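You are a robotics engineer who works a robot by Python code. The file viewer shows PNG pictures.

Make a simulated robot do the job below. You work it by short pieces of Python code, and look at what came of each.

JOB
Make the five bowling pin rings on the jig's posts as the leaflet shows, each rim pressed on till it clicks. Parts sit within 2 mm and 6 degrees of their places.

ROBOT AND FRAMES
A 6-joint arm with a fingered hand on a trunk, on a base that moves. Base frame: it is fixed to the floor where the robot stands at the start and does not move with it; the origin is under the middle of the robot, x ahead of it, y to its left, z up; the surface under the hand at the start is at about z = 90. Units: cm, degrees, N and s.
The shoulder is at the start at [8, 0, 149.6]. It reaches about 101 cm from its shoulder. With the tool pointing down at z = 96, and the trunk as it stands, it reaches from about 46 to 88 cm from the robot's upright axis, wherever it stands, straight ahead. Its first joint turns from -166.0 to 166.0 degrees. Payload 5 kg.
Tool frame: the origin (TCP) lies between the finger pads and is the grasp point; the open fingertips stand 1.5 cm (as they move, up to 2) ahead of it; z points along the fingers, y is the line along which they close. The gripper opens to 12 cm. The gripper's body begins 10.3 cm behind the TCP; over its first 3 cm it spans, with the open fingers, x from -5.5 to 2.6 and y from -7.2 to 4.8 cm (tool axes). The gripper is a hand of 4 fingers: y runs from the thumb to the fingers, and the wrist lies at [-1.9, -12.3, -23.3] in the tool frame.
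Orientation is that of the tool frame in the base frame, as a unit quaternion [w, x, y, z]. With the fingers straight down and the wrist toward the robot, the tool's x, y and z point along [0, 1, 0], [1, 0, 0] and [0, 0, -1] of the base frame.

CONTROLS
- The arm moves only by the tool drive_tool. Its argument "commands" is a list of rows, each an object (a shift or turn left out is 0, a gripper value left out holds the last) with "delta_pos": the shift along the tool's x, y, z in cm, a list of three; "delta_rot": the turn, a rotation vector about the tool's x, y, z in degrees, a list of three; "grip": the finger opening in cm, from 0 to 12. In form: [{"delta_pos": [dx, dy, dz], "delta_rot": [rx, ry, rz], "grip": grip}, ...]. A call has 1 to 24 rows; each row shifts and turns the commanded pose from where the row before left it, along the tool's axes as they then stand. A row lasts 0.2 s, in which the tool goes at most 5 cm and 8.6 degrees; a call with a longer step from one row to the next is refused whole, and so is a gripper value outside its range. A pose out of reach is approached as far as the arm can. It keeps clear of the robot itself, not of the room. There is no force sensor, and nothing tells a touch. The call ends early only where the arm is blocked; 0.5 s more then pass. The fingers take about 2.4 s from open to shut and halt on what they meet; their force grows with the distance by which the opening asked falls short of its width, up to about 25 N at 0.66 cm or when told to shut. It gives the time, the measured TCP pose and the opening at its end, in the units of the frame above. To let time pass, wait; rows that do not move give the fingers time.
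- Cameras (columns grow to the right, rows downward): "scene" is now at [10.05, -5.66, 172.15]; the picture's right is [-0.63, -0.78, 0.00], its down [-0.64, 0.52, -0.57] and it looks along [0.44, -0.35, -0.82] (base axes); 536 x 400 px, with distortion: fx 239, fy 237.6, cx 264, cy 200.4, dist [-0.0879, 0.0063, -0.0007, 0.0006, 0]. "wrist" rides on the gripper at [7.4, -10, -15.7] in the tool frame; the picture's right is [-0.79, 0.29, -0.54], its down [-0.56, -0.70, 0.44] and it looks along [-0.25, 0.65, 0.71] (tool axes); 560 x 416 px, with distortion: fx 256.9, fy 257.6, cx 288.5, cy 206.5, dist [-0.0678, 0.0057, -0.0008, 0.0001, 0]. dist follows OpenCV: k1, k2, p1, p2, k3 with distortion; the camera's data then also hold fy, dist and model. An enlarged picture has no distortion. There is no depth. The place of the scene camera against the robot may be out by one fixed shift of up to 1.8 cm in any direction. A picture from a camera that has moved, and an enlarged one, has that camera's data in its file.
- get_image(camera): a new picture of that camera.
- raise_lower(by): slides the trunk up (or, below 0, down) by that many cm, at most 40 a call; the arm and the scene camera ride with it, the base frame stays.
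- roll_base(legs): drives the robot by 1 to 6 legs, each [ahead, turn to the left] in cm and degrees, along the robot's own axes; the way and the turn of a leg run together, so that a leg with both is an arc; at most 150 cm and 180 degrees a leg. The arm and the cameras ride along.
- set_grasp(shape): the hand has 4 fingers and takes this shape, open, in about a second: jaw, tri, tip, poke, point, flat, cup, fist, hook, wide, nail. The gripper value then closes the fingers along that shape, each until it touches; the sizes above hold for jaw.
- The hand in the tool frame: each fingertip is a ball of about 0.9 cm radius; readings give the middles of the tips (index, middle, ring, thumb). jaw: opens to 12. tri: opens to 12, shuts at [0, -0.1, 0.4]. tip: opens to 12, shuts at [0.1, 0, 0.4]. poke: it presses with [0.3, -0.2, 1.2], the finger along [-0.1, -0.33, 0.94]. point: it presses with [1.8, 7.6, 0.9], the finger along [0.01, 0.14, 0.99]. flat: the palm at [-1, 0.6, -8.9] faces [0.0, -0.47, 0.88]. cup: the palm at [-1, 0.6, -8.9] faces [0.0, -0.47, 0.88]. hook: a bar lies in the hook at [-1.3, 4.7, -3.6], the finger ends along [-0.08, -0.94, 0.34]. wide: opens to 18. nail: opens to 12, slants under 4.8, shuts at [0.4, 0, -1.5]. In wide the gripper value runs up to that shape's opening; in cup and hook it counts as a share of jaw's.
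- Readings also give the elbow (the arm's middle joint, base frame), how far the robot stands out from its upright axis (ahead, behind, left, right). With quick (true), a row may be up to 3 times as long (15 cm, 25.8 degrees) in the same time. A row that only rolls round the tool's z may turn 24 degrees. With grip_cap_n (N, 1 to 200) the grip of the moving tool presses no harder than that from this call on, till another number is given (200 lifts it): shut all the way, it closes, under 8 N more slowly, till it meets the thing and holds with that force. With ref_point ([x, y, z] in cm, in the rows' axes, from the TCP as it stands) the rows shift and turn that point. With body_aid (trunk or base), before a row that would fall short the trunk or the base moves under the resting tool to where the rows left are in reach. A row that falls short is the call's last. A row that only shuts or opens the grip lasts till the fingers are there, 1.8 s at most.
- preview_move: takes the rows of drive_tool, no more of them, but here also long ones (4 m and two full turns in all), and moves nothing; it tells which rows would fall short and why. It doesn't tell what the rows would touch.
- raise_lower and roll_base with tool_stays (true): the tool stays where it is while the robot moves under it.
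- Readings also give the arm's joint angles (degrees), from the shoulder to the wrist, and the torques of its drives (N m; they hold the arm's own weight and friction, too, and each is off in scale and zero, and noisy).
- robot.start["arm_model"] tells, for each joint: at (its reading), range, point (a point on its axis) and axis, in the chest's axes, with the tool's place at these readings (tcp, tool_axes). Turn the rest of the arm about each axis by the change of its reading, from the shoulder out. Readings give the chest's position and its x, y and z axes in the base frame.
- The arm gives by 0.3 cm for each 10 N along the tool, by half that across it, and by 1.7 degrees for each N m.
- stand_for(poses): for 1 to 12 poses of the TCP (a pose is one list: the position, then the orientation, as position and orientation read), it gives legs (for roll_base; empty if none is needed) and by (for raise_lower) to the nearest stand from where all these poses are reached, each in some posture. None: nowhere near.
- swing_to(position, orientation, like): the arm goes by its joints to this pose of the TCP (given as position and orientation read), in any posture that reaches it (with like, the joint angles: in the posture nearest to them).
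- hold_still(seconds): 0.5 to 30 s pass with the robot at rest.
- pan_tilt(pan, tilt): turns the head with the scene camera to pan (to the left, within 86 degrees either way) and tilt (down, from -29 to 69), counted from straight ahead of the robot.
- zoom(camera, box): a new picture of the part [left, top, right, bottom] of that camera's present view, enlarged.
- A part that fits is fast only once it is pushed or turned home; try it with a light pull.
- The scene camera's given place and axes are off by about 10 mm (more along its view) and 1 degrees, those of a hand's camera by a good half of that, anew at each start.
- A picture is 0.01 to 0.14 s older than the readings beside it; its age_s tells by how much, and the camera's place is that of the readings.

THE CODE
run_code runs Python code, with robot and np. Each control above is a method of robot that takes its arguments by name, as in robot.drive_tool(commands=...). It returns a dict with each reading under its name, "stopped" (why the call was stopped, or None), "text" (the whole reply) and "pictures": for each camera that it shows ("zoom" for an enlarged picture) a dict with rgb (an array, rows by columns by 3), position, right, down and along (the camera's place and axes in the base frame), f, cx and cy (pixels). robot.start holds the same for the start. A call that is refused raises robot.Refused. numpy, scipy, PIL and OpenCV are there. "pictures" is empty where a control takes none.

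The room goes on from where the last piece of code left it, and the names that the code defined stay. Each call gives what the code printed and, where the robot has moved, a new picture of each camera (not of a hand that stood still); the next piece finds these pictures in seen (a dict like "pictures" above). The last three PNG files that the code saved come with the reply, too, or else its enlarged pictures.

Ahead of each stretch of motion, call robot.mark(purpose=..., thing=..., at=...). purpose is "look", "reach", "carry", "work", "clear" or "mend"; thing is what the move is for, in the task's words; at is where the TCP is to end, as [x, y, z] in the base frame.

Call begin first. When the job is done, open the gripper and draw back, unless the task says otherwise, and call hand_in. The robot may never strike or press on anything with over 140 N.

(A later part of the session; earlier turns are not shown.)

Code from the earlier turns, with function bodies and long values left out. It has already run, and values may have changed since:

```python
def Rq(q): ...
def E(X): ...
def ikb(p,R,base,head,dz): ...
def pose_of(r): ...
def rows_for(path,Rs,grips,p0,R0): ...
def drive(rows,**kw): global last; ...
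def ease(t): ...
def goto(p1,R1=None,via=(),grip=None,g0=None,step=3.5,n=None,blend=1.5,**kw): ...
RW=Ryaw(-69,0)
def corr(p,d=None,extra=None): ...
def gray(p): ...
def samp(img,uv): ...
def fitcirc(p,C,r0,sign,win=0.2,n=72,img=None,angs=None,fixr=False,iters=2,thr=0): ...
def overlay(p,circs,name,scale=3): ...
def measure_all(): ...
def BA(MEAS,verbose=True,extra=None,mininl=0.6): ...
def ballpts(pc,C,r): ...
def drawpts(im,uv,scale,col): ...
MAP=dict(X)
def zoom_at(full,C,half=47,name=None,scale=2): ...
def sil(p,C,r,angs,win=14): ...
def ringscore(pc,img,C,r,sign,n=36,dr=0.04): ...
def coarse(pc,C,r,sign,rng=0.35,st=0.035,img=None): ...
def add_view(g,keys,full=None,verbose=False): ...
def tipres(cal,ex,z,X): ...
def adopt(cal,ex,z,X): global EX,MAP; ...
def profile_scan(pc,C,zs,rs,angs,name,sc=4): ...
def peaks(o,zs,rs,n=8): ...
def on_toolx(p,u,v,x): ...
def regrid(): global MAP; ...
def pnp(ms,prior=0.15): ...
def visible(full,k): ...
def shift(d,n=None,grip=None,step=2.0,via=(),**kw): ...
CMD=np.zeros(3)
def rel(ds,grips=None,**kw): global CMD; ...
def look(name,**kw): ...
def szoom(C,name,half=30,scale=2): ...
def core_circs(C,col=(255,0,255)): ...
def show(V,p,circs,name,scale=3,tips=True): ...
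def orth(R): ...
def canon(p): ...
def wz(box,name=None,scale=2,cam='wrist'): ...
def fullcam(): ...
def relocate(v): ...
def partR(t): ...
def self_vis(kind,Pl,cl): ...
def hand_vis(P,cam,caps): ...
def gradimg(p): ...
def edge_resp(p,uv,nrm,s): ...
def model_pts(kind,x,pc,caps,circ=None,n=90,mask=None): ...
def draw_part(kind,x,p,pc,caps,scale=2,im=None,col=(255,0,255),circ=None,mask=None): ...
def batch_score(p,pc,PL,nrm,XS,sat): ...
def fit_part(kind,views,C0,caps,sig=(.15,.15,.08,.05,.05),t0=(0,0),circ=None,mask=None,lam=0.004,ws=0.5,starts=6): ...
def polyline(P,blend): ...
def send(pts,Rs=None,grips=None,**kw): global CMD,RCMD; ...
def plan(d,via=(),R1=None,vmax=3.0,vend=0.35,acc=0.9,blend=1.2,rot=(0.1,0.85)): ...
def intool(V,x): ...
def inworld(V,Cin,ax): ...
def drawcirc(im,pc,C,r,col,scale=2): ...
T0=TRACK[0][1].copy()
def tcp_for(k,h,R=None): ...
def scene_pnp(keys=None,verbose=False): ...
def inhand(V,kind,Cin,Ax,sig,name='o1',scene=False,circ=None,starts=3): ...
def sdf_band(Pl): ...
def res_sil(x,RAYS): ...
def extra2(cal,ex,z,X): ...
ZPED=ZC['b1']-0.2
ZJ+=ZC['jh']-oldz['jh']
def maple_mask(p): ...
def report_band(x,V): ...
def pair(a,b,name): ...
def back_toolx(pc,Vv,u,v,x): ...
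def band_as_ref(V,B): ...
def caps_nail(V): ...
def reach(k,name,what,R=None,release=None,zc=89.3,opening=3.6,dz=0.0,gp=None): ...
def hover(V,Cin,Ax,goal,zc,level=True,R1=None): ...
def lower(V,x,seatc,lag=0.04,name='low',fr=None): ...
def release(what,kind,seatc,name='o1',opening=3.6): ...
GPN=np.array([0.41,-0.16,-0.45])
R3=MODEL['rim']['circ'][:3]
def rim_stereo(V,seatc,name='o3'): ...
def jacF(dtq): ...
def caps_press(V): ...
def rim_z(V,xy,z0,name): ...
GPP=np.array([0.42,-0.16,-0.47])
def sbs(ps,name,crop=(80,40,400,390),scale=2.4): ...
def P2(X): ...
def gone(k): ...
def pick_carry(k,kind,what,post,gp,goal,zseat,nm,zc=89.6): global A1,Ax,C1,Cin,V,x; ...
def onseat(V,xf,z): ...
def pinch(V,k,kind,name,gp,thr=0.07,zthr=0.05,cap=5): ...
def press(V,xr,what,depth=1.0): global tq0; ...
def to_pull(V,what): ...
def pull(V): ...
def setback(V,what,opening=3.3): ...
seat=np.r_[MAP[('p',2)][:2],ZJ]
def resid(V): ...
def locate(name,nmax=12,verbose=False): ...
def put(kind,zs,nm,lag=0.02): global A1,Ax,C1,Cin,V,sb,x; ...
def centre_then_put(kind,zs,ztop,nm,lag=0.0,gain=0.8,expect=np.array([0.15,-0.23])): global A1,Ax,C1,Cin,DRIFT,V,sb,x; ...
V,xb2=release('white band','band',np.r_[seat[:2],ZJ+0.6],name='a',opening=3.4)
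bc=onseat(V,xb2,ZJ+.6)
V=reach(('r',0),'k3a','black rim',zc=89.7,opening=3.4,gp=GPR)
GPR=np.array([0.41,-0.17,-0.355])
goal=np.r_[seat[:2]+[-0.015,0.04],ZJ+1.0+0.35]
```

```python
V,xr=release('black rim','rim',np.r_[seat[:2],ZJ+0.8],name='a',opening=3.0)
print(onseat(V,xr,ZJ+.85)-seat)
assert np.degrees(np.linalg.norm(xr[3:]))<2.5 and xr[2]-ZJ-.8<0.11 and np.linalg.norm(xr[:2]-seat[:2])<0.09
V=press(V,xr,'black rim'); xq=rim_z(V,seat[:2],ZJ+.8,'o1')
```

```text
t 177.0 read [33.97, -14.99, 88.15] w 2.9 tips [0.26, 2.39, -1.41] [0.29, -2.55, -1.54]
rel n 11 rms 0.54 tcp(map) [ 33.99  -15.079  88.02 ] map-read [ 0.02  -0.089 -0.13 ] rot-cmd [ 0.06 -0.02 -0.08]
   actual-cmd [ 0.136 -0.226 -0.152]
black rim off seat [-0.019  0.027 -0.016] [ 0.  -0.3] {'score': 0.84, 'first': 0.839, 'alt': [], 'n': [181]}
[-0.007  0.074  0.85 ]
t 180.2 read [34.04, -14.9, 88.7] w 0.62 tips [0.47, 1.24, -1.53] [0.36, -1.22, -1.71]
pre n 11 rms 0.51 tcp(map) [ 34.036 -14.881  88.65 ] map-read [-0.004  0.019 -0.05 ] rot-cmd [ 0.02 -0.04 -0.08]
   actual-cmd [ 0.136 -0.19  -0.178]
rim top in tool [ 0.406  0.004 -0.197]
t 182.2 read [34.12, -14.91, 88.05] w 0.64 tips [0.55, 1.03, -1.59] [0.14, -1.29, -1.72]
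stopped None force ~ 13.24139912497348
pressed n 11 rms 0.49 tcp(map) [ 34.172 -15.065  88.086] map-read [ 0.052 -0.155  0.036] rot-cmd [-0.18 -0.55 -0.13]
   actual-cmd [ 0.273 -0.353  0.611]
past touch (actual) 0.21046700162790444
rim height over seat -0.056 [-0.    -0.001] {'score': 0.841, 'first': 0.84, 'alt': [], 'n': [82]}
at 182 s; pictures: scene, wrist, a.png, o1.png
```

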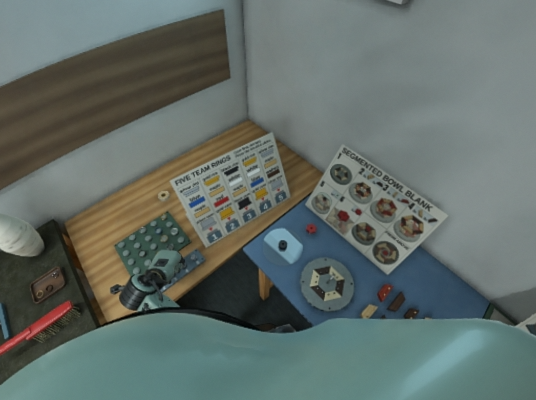

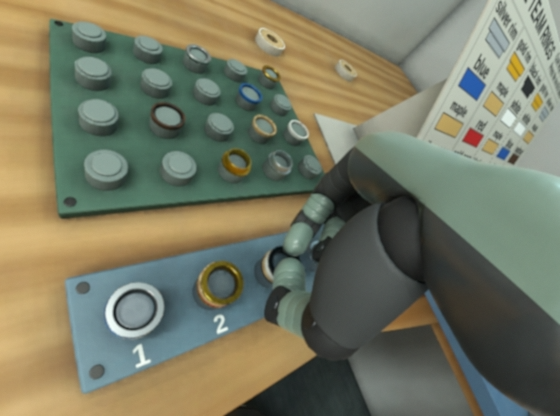

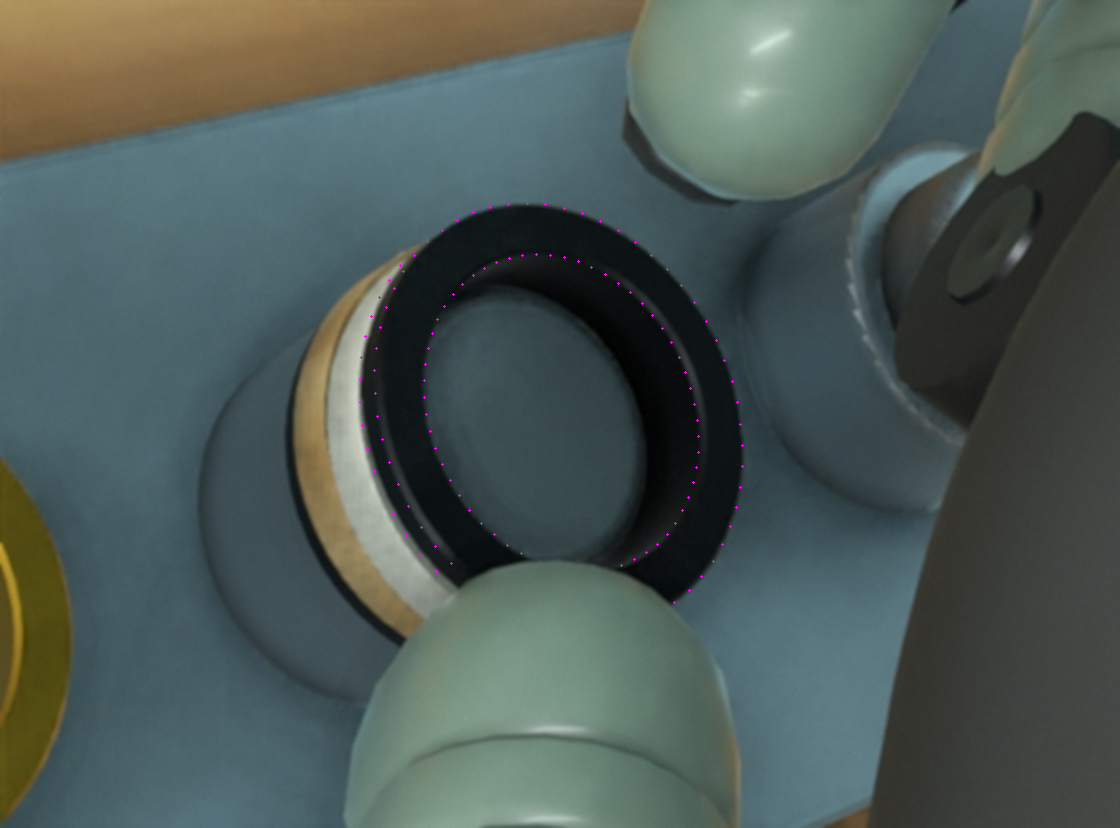

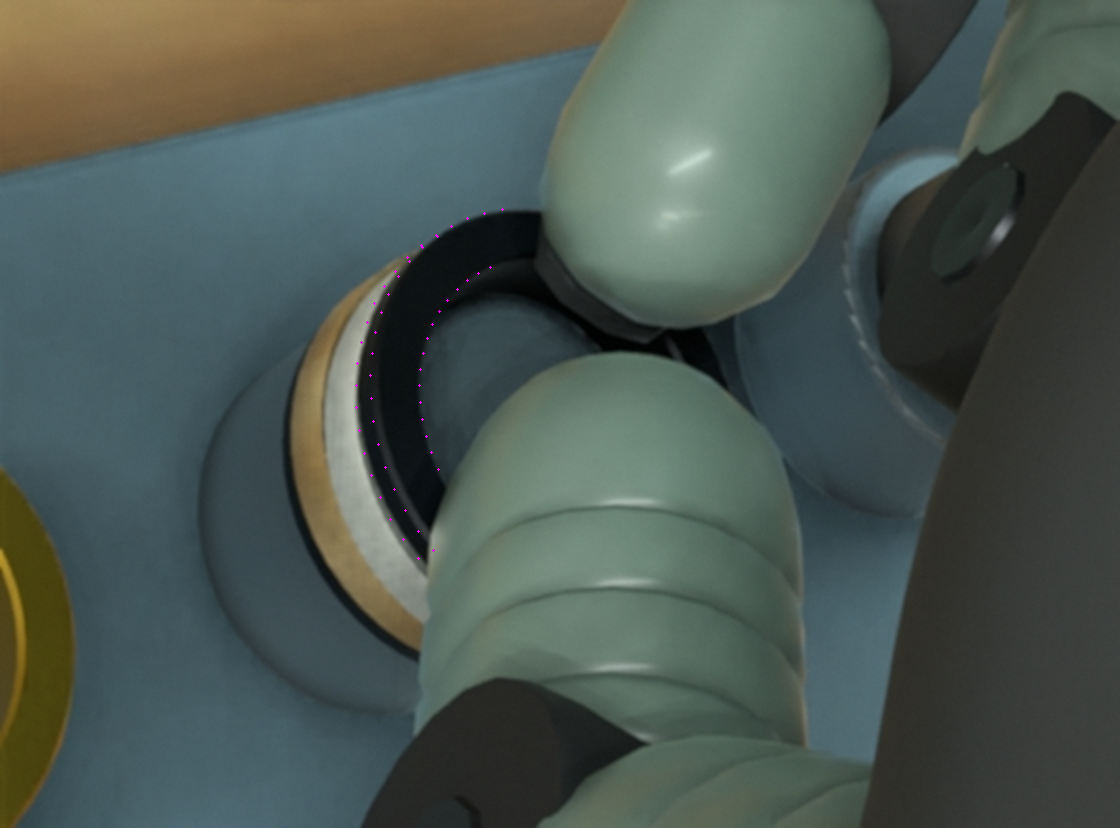

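```python
def to_pull(V,what,off=(0.15,-0.22,-0.0),nm='a'):
    c1=V['c1']; tgt=np.r_[seat[:2],ZJ+.8]-RW@GPP; c2=tgt-T0-np.array(off); c0=CMD.copy()
    robot.mark(purpose='work',thing='check the %s with a light pull'%what,at=[float(v) for v in tgt])
    top=np.r_[c2[:2],c1[2]]
    send([c0*.5+c1*.5,c1,c1,top,top,top*.6+c2*.4,top*.25+c2*.75,c2],grips=[None,None,1.6,2.6,3.2,None,None,None])
    V=look('pull0'); print('off',V['tcp']-tgt); V['tgt']=tgt
    p=zoom_at(V['full'],seat+[0,0,.7]); pc=corr(p,extra=V['x']); caps=caps_nail(V)
    x,info=fit_part('rim',[(p,pc)],seat+[0,0,.8],caps,sig=(.05,.05,.08,.03,.03),starts=3,circ=R3); print('rim off seat',x[:3]-seat-[0,0,.8],np.degrees(x[3:]).round(1),info)
    draw_part('rim',x,p,pc,caps,circ=R3).save(nm+'.png'); V['xp']=x; return V
def pull(V,up=0.42):
    d=V['tgt']-V['tcp']; d=np.r_[d[:2]*.5,d[2]]; f0=V['full']; p0=zoom_at(f0,seat+[0,0,.7])
    send([CMD+d,CMD+d,CMD+d,CMD+d+[0,0,up/2],CMD+d+[0,0,up]],grips=[None,0,None,None,None],grip_cap_n=5)
    V1=look('pull1'); p1=zoom_at(V1['full'],seat+[0,0,.7]); pc=corr(p1,extra=V1['x']); caps=caps_nail(V1)
    x,info=fit_part('rim',[(p1,pc)],seat+[0,0,1.05],caps,sig=(.05,.05,.15,.03,.03),starts=3,circ=R3); print('rim off seat',x[:3]-seat-[0,0,.8],np.degrees(x[3:]).round(1),info)
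    sbs([p0,p1],'o1.png'); V1['xp']=x; return V1
V=to_pull(V,'black rim')
assert np.degrees(np.linalg.norm(V['xp'][3:]))<2 and np.linalg.norm(V['tcp']-V['tgt'])<0.2
V=pull(V)
```

```text
t 184.9 read [34.18, -15.03, 87.78] w 3.16 tips [0.34, 2.53, -1.39] [0.21, -2.59, -1.56]
pull0 n 11 rms 0.53 tcp(map) [ 34.118 -15.08   87.827] map-read [-0.062 -0.05   0.047] rot-cmd [ 0.05 -0.01 -0.07]
   actual-cmd [ 0.177 -0.248 -0.105]
off [ 0.027 -0.028 -0.105]
rim off seat [ 0.008 -0.018  0.006] [ 0.2 -0.6] {'score': 0.841, 'first': 0.842, 'alt': [], 'n': [195]}
t 187.1 read [34.15, -14.97, 88.37] w 1.66 tips [0.48, 1.59, -1.53] [0.36, -2.07, -1.58]
pull1 n 11 rms 0.54 tcp(map) [ 34.089 -15.03   88.375] map-read [-0.061 -0.06   0.005] rot-cmd [ 0.02 -0.05 -0.08]
   actual-cmd [ 0.162 -0.211 -0.081]
rim off seat [0.008 0.049 0.356] [-5.3  3.5] {'score': 0.783, 'first': 0.779, 'alt': [], 'n': [147]}
at 187 s; pictures: scene, wrist, a.png, o1.png
```

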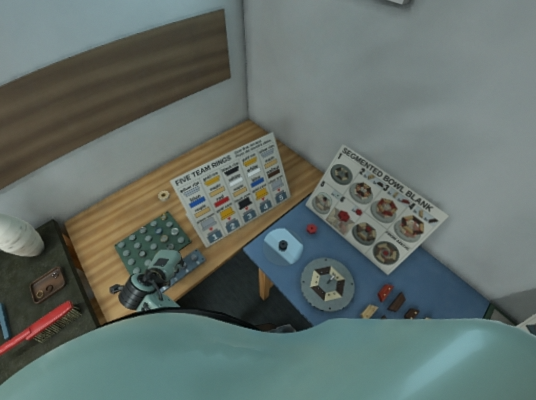

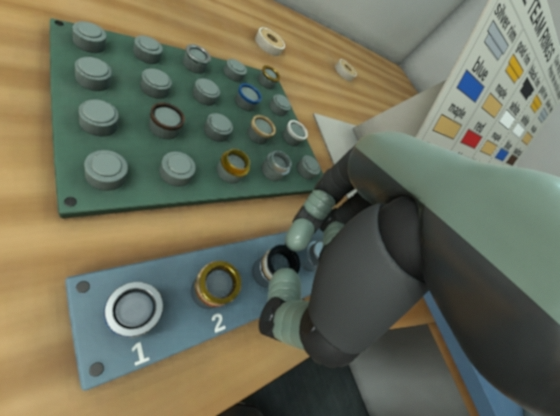

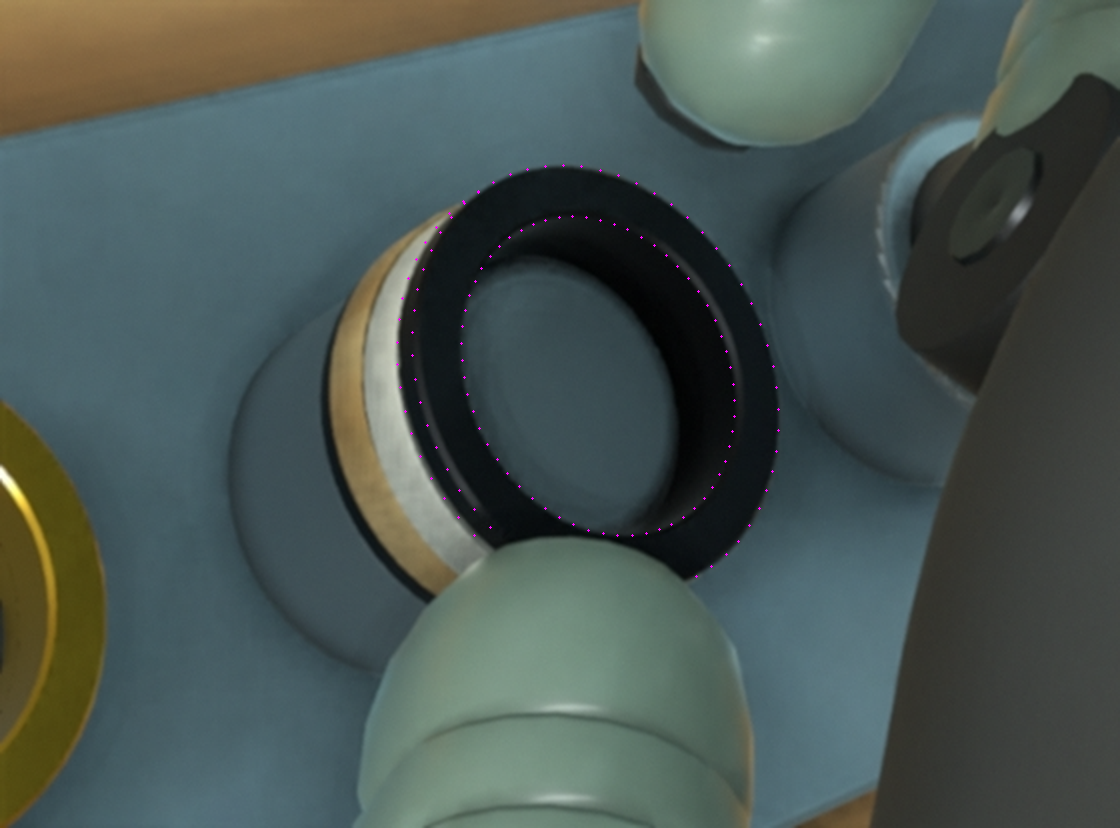

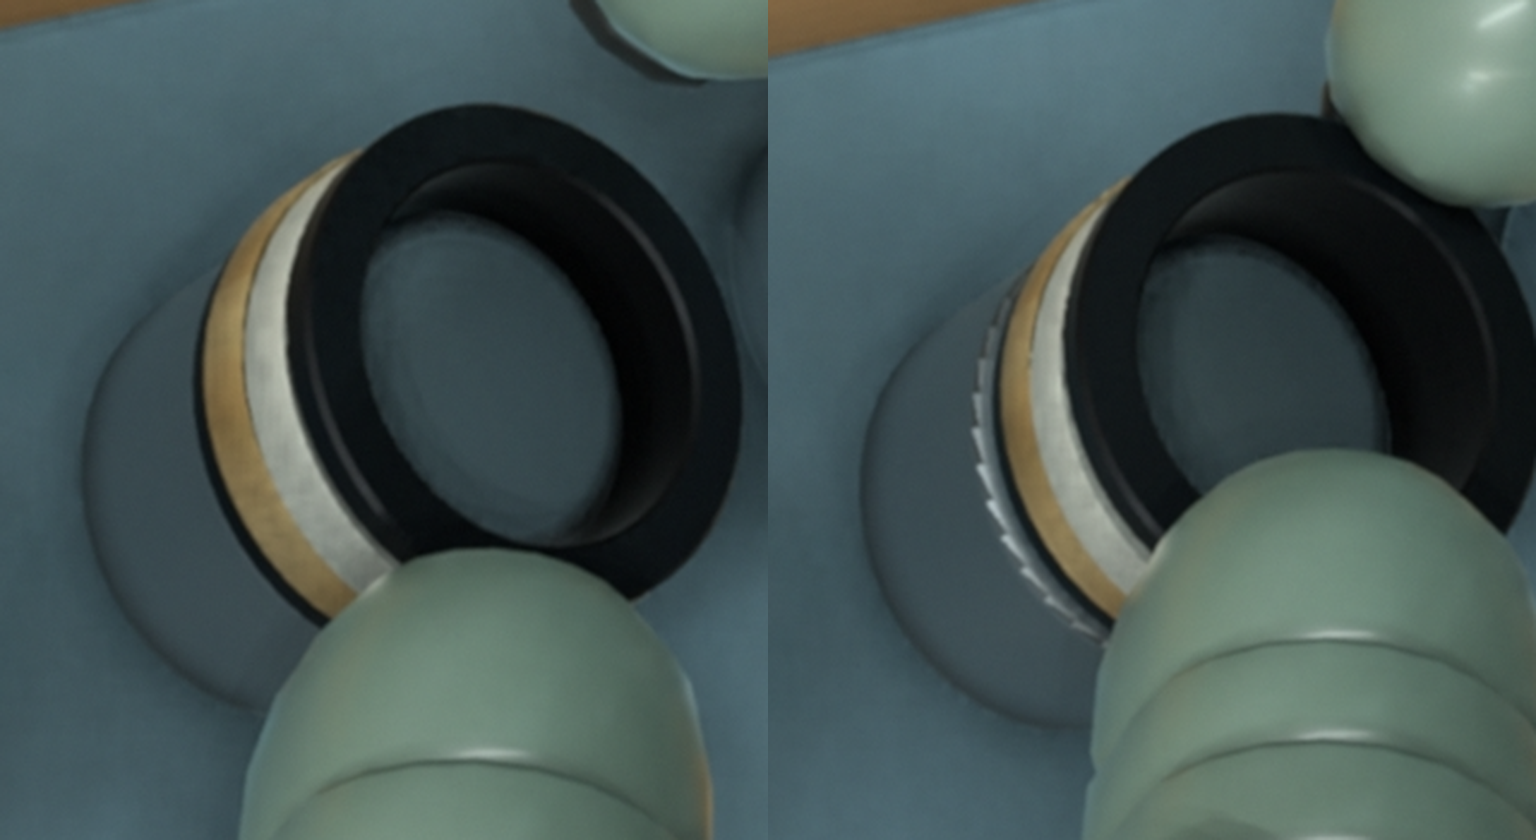

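```python
def setback(V,what,opening=3.3,extra=0.07,nm='o1'):
    dz=V['xp'][2]-ZJ-.8+extra; c0=CMD.copy()
    send([c0-[0,0,dz*.35],c0-[0,0,dz*.7],c0-[0,0,dz]]); V1,x=release(what,'rim',seat+[0,0,.8],name=nm,opening=opening); return V1,x
V,xr=setback(V,'finished ring 3')
```

```text
t 188.0 read [34.04, -14.95, 88.13] w 1.61 tips [0.48, 1.59, -1.53] [0.23, -2.07, -1.6]
t 189.5 read [34.18, -14.99, 88.04] w 3.36 tips [0.29, 2.58, -1.52] [0.24, -2.68, -1.57]
rel n 11 rms 0.54 tcp(map) [ 34.121 -15.073  88.029] map-read [-0.059 -0.083 -0.011] rot-cmd [ 0.07 -0.03 -0.07]
   actual-cmd [ 0.193 -0.254 -0.002]
finished ring 3 off seat [ 0.024 -0.003  0.006] [ 0.3 -0.4] {'score': 0.843, 'first': 0.843, 'alt': [], 'n': [195]}
at 190 s; pictures: scene, wrist, o1.png
```

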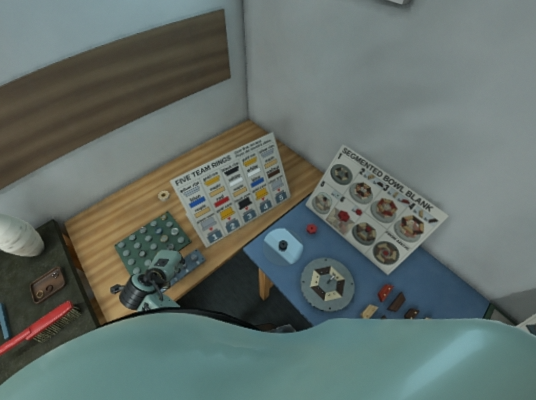

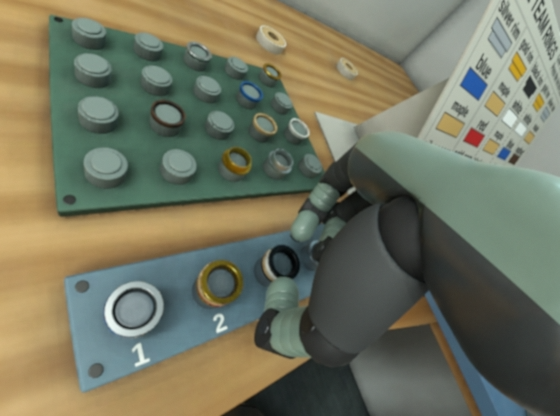

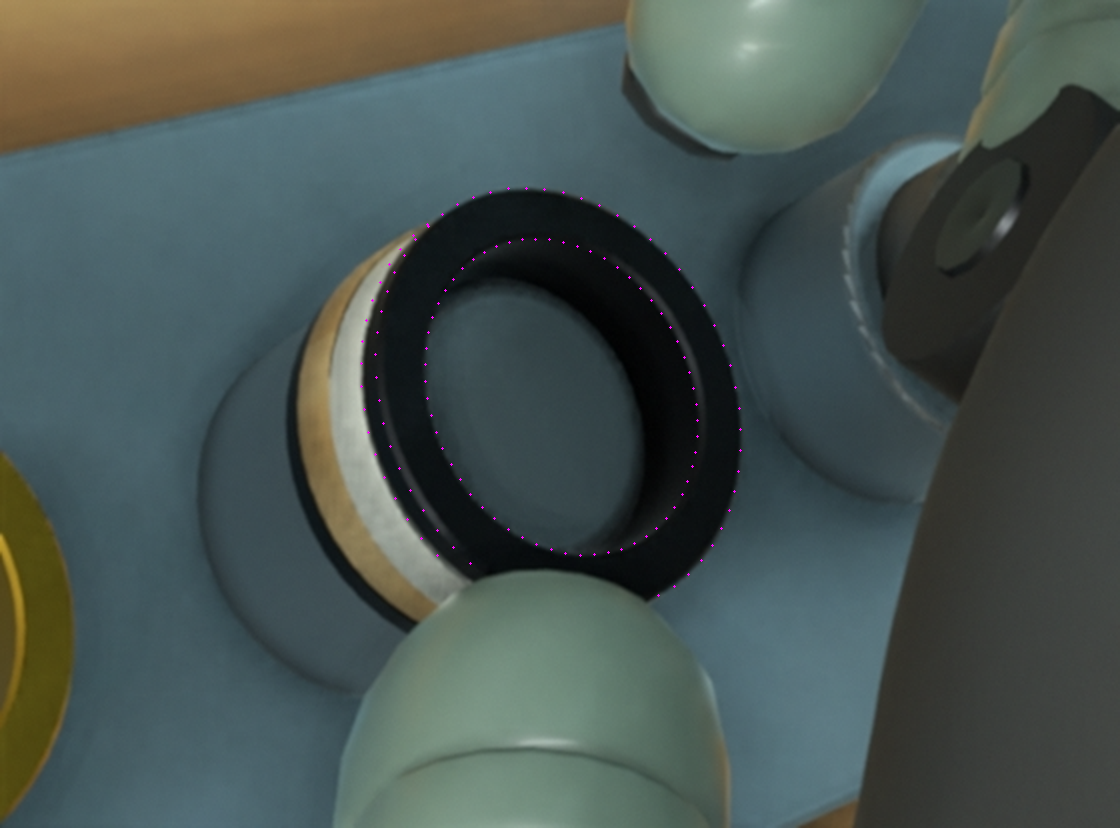

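```python
seat=np.r_[MAP[('p',3)][:2],ZJ]; GPC=np.array([0.41,-0.21,-0.08]); OFF=np.array([0.17,-0.2,-0.08])
V=reach(('c',2),'c4a','gold core',zc=89.8,opening=3.3,gp=GPC)
p=zoom_at(V['full'],np.r_[MAP[('c',2)][:2],ZPED+.3],name='o1')
```

```text
8 rows
t 191.6 read [42.91, -19.03, 87.13] w 3.28 tips [0.29, 2.58, -1.52] [0.24, -2.68, -1.57]
c4a n 10 rms 0.42 tcp(map) [ 42.848 -19.112  87.113] map-read [-0.062 -0.082 -0.017] rot-cmd [ 0.06 -0.02 -0.08]
   actual-cmd [ 0.12  -0.355 -0.092]
off [-0.05  -0.155 -0.012] in tool [-0.102  0.127  0.012]
at 192 s; pictures: scene, wrist, o1.png
```

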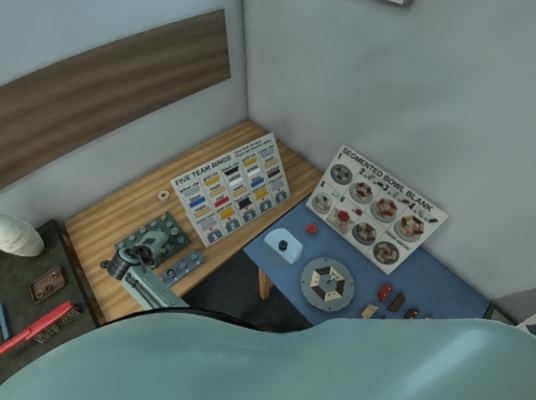

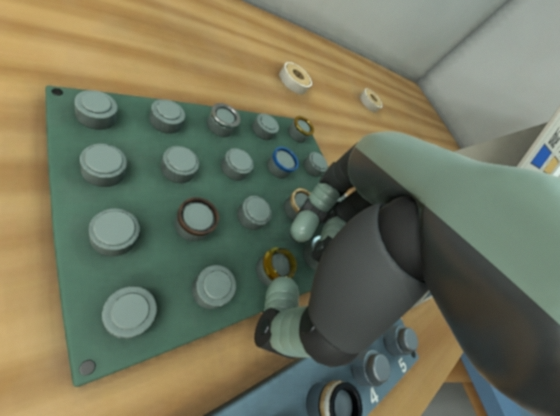

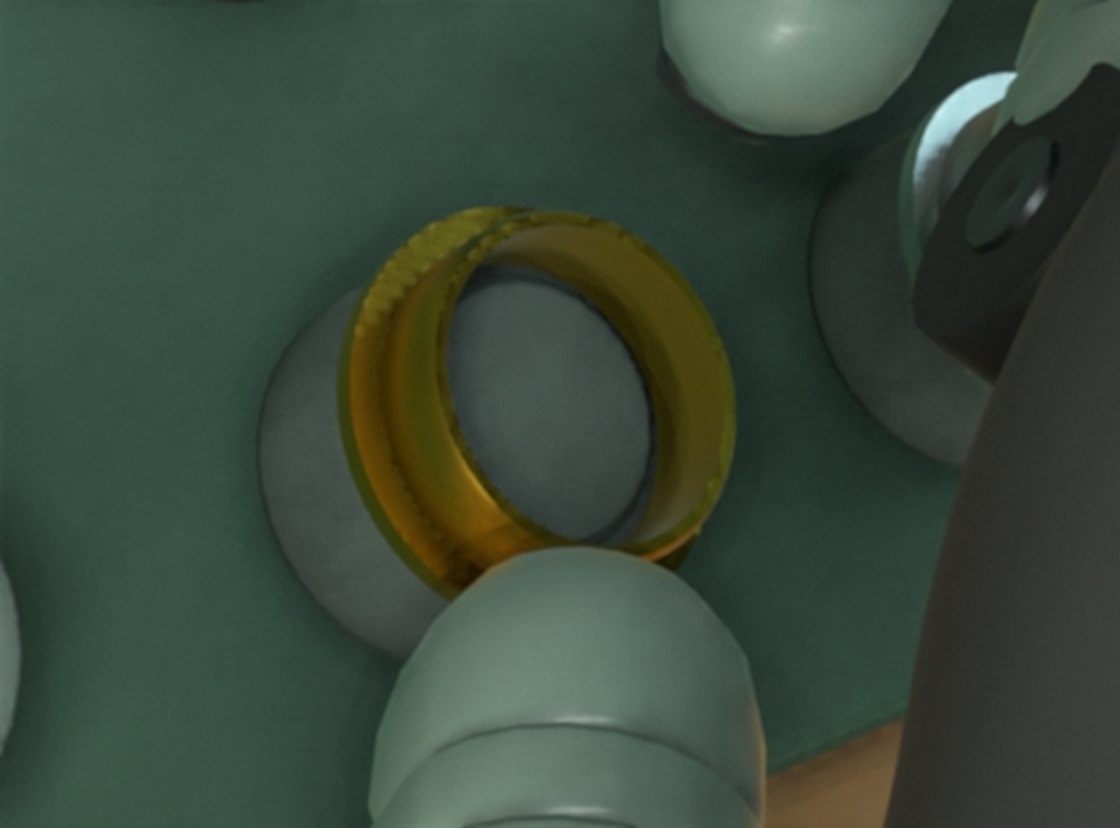

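```python
OFFJ=np.array([0.14,-0.25,-0.08])
goal=seat+[0,0,0.7+0.35]
pick_carry(('c',2),'core','gold core',4,GPC,goal,ZJ,'c4',zc=89.4)
```

```text
lies on peg at [ 0.001 -0.     0.   ] 0.759
correct [0.051 0.155 0.012]
t 194.0 read [42.92, -18.85, 87.17] w 1.29 tips [0.45, 1.44, -1.39] [0.35, -2.06, -1.51]
c4b n 10 rms 0.47 tcp(map) [ 42.901 -18.916  87.15 ] map-read [-0.019 -0.066 -0.02 ] rot-cmd [ 0.04 -0.03 -0.09]
   actual-cmd [ 0.133 -0.283 -0.067]
nominal in tool [ 0.393 -0.173 -0.055]
core at [ 43.162 -18.526  87.207] tilt [-1.5  0.6] in tool [ 0.383 -0.272 -0.057] {'score': 0.754, 'first': 0.735, 'alt': [], 'n': [183]}
free fit: moved on peg [-0.043  0.088  0.002]
level fit [-0.036  0.1    0.001] in tool [ 0.394 -0.28  -0.055] {'score': 0.735, 'first': 0.732, 'alt': [], 'n': [183]}
9 rows [-10.68   -0.666   1.459]
t 196.2 read [32.31, -19.5, 88.71] w 1.29 tips [0.45, 1.44, -1.39] [0.35, -2.06, -1.51]
c4c n 8 rms 0.73 tcp(map) [ 32.272 -19.569  88.542] map-read [-0.038 -0.069 -0.168] rot-cmd [ 0.04 -0.06 -0.08]
   actual-cmd [ 0.183 -0.27  -0.134]
core at [ 32.528 -19.179  88.595] tilt [-1.7  1.8] in tool [ 0.379 -0.273 -0.052] {'score': 0.754, 'first': 0.765, 'alt': [], 'n': [185]}
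off goal [ 0.031 -0.032 -0.057]
at 196 s; pictures: scene, wrist, a.png, o1.png
```

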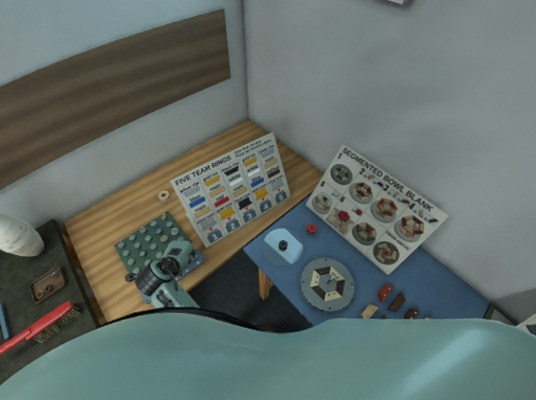

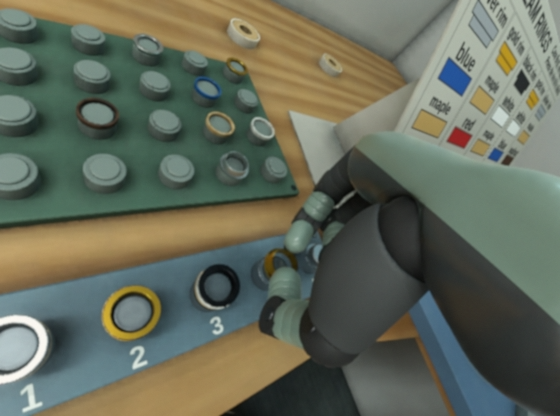

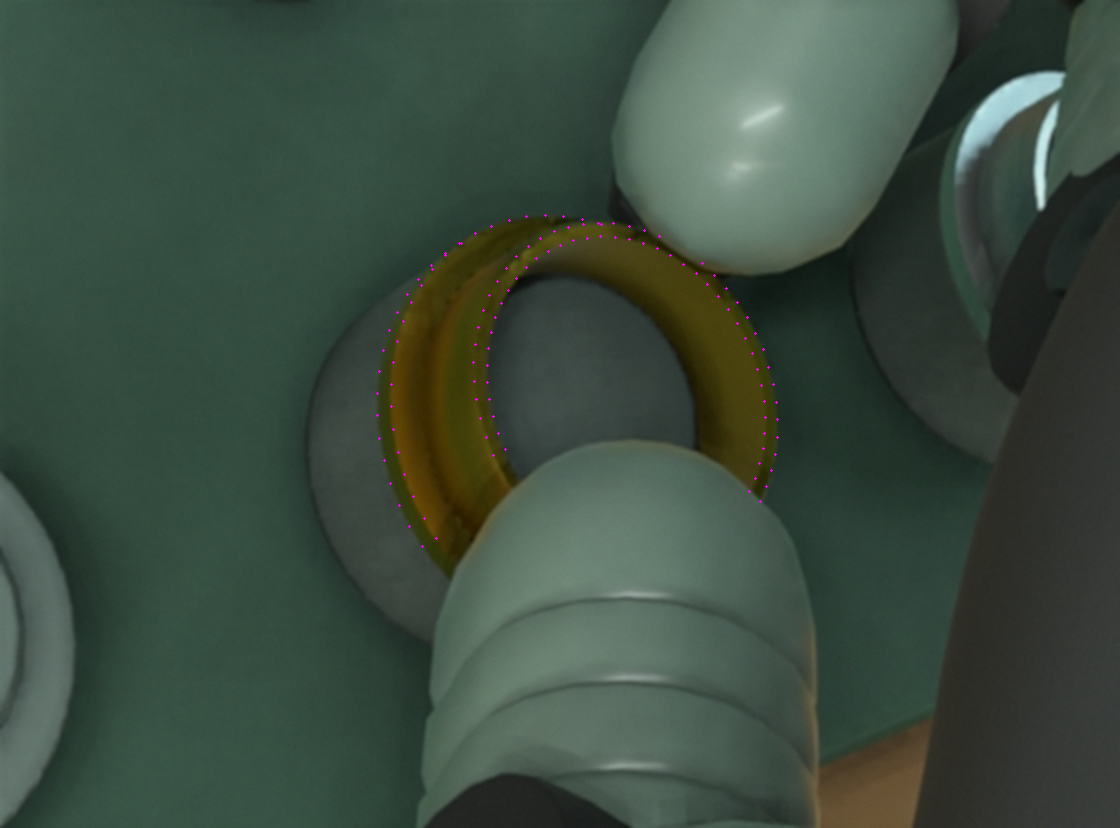

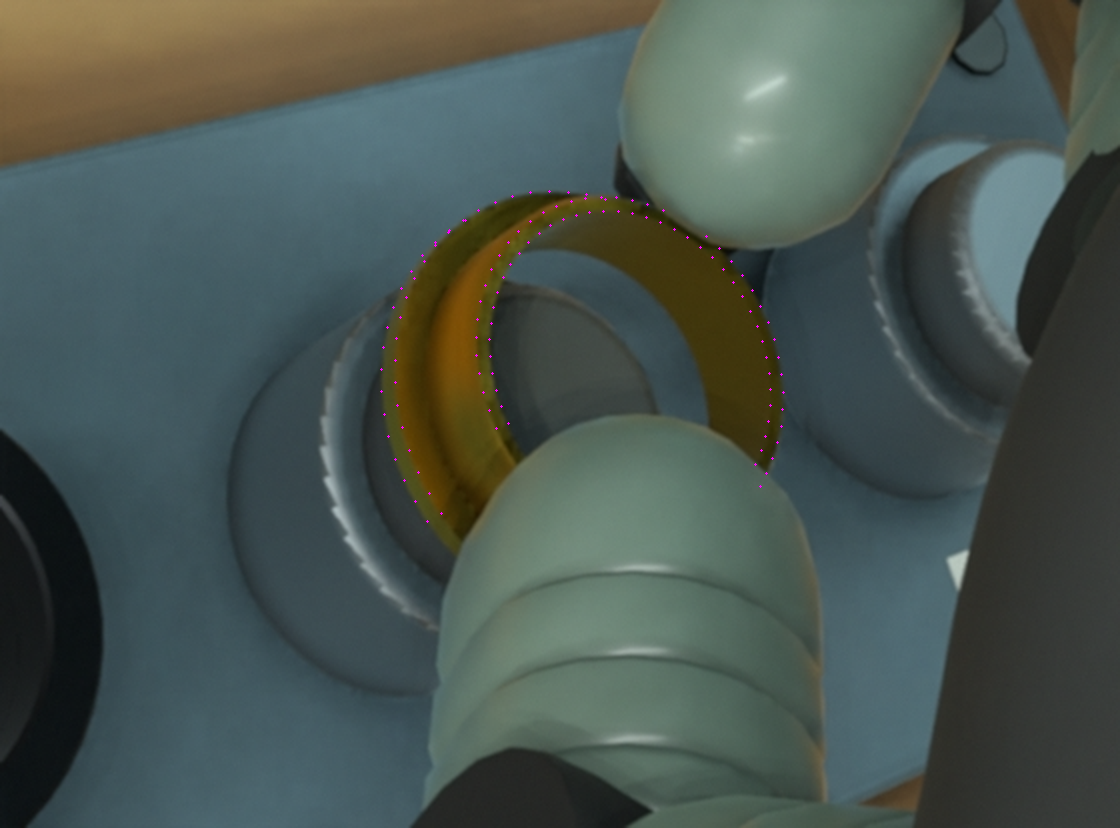

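```python
def ringcheck(V,i,name=None):
    s=np.r_[MAP[('p',i)][:2],ZJ+.8]; p=zoom_at(V['full'],s); pc=corr(p,extra=V['x'])
    xx,info=fit_part('rim',[(p,pc)],s,caps_nail(V),sig=(.05,.05,.004,.004,.004),starts=2,circ=R3); print('ring',i+1,'at',xx[:3]-s,info['score'])
    if name: draw_part('rim',xx,p,pc,caps_nail(V),circ=R3).save(name+'.png')
    return xx[:2]-s[:2]
e=ringcheck(V,2); resid(V)
assert np.linalg.norm(e)<0.07
DRIFT=np.array([-0.015,0.02,0]); put('core',ZJ,'c4d',lag=0.07)
```

```text
ring 3 at [ 0.019 -0.015 -0.   ] 0.844
('th', 3) [-0.008 -0.014] 0.36 1.0 [293. 188.]
('e', ('c', 1)) [0.    0.006] 1.251 1.0 [106. 170.]
('e', ('c', 2)) [-0.002  0.006] 1.254 1.0 [178. 169.]
('b1', 1) [-0.007 -0.008] 0.966 1.0 [ 99. 115.]
('e', ('b1', 2)) [0.001 0.   ] 1.254 1.0 [166. 122.]
('e', ('c', 4)) [0.006 0.005] 1.256 1.0 [276. 168.]
('e', ('b2', 1)) [ 0.005 -0.001] 1.252 1.0 [93. 72.]
('e', ('b2', 2)) [0.003 0.001] 1.253 1.0 [156.  82.]
lateral [-0.016  0.012  0.   ] down 1.062930512626856
t 197.8 read [32.26, -19.51, 87.53] w 1.32 tips [0.45, 1.44, -1.39] [0.35, -2.06, -1.51]
c4d n 9 rms 0.67 tcp(map) [ 32.263 -19.539  87.538] map-read [ 0.003 -0.029  0.008] rot-cmd [ 0.   -0.04 -0.09]
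   actual-cmd [ 0.191 -0.252 -0.075]
core at [ 32.489 -19.194  87.57 ] tilt [-1.7  2.7] in tool [ 0.335 -0.242 -0.031] {'score': 0.77, 'first': 0.771, 'alt': [], 'n': [182]}
off seat [-0.007 -0.047 -0.032] slid in hand [-0.044  0.031  0.021]
at 198 s; pictures: scene, wrist, o1.png
```

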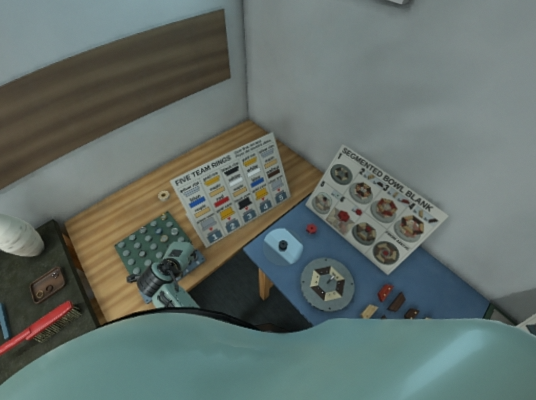

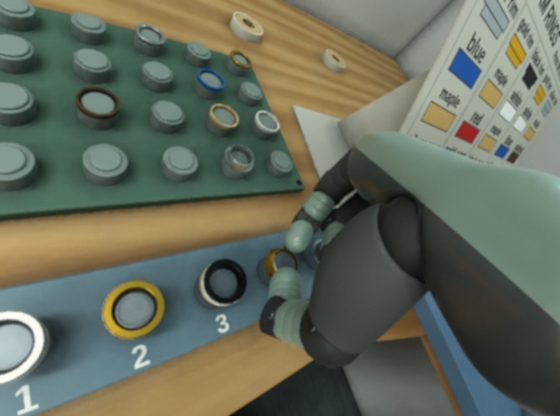

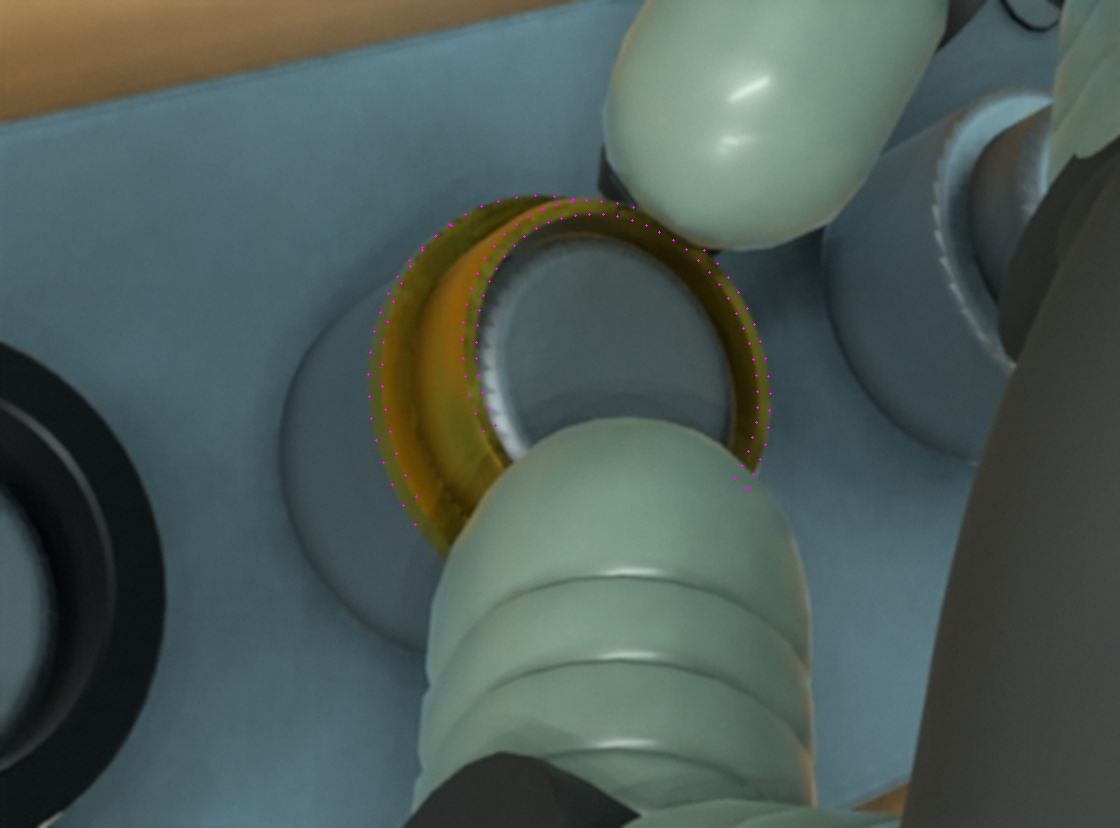

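```python
V,xcore=release('gold core','core',seat,name='a',opening=3.4)
assert abs(xcore[2]-ZJ)<0.08 and np.linalg.norm(xcore[3:])<0.05
cc=onseat(V,xcore,ZJ); print(cc-seat)
OFF=np.array([0.2,-0.23,-0.11])
V=reach(('b2',3),'u4a','blue band',zc=89.5,opening=3.4,gp=GPN)
p=zoom_at(V['full'],np.r_[MAP[('b2',3)][:2],ZPED+.2],name='o1')
```

```text
t 199.2 read [32.35, -19.47, 87.46] w 3.44 tips [0.42, 2.63, -1.48] [0.33, -2.74, -1.6]
rel n 8 rms 0.56 tcp(map) [ 32.345 -19.497  87.511] map-read [-0.005 -0.027  0.051] rot-cmd [ 0.   -0.08 -0.07]
   actual-cmd [ 0.273 -0.209 -0.102]
gold core off seat [-0.005  0.006 -0.054] [0.1 0.1] {'score': 0.815, 'first': 0.814, 'alt': [], 'n': [231]}
[0.005 0.043 0.   ]
11 rows
t 201.9 read [49.3, -27.03, 86.68] w 3.44 tips [0.42, 2.63, -1.48] [0.33, -2.74, -1.6]
drop ('e', ('c', 4)) 0.022
u4a n 6 rms 0.37 tcp(map) [ 49.35  -27.084  86.649] map-read [ 0.05  -0.054 -0.031] rot-cmd [ 0.12 -0.02 -0.03]
   actual-cmd [ 0.172 -0.298 -0.216]
off [-0.028 -0.068 -0.106] in tool [-0.051  0.054  0.106]
at 202 s; pictures: scene, wrist, a.png, o1.png
```

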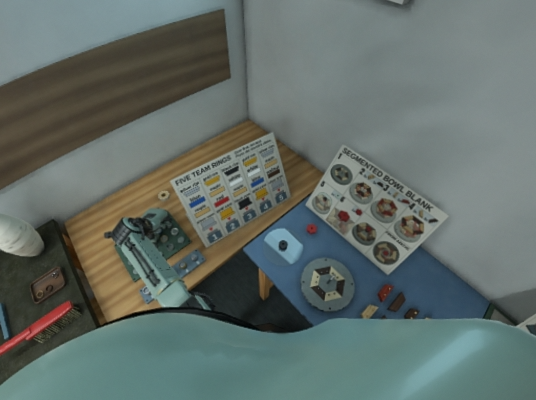

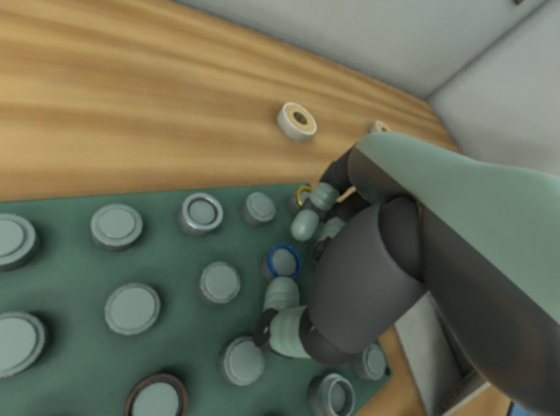

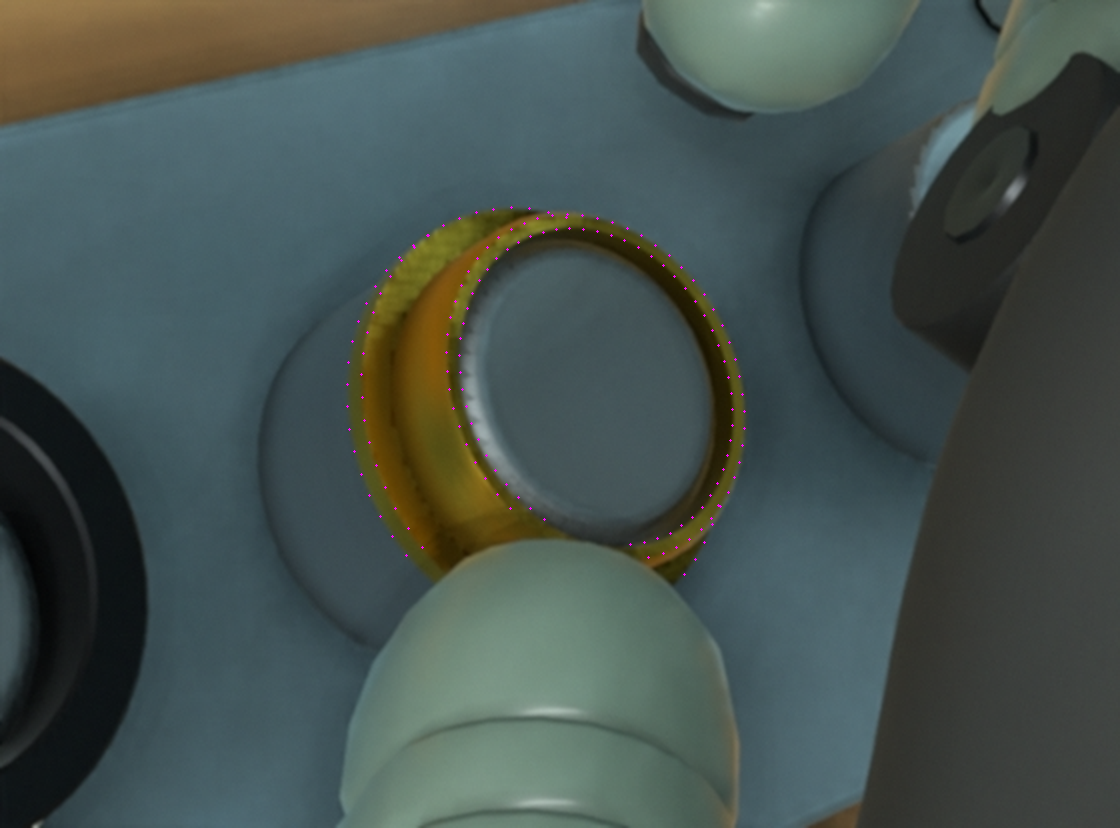

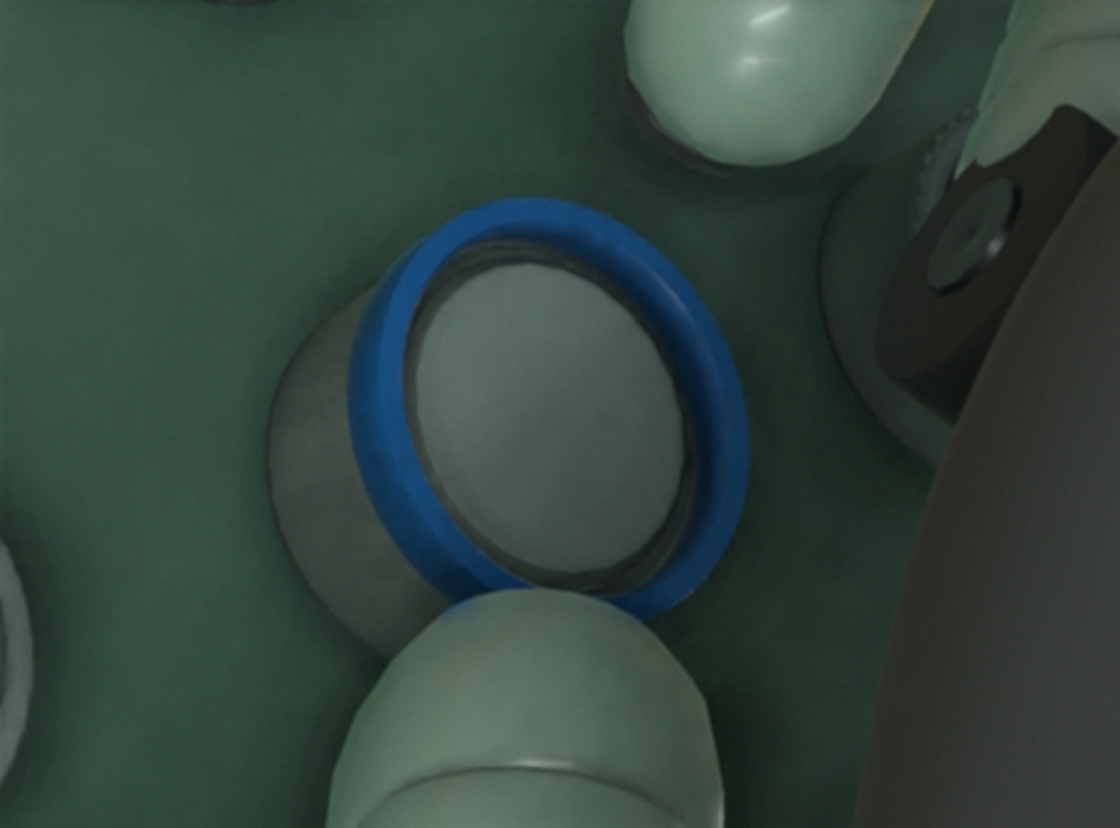

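```python
OFFJ=np.array([0.18,-0.23,-0.07]); GPN=np.array([0.41,-0.17,-0.44])
goal=np.r_[cc[:2]*0.6+seat[:2]*0.4,ZJ+0.8+0.33]
pick_carry(('b2',3),'band','blue band',4,GPN,goal,ZJ+.2,'u4')
```

```text
lies on peg at [ 0.008  0.006 -0.   ] 0.72
correct [0.04  0.066 0.115]
t 203.9 read [49.48, -27.06, 86.73] w 1.73 tips [0.45, 1.75, -1.43] [0.35, -2.12, -1.51]
u4b n 6 rms 0.47 tcp(map) [ 49.425 -27.03   86.767] map-read [-0.055  0.03   0.037] rot-cmd [ 0.08 -0.08 -0.02]
   actual-cmd [ 0.216 -0.297 -0.212]
nominal in tool [ 0.381 -0.194 -0.437]
band at [ 49.789 -26.652  87.182] tilt [1.3 0.9] in tool [ 0.475 -0.223 -0.413] {'score': 0.705, 'first': 0.7, 'alt': [], 'n': [155]}
free fit: moved on peg [ 0.085  0.067 -0.023]
level fit [ 0.086  0.089 -0.   ] in tool [ 0.483 -0.243 -0.436] {'score': 0.699, 'first': 0.697, 'alt': [], 'n': [154]}
11 rows [-17.254   7.442   1.385]
t 206.6 read [32.2, -19.56, 88.38] w 1.71 tips [0.45, 1.75, -1.43] [0.35, -2.12, -1.51]
drop ('th', 3) 0.022
u4c n 8 rms 0.42 tcp(map) [ 32.175 -19.534  88.288] map-read [-0.025  0.026 -0.092] rot-cmd [ 0.07 -0.03 -0.12]
   actual-cmd [ 0.219 -0.244 -0.076]
band at [ 32.538 -19.121  88.718] tilt [ 0.4 -0.1] in tool [ 0.487 -0.257 -0.429] {'score': 0.692, 'first': 0.689, 'alt': [], 'n': [153]}
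off goal [ 0.039  0.    -0.014]
at 207 s; pictures: scene, wrist, a.png, o1.png
```

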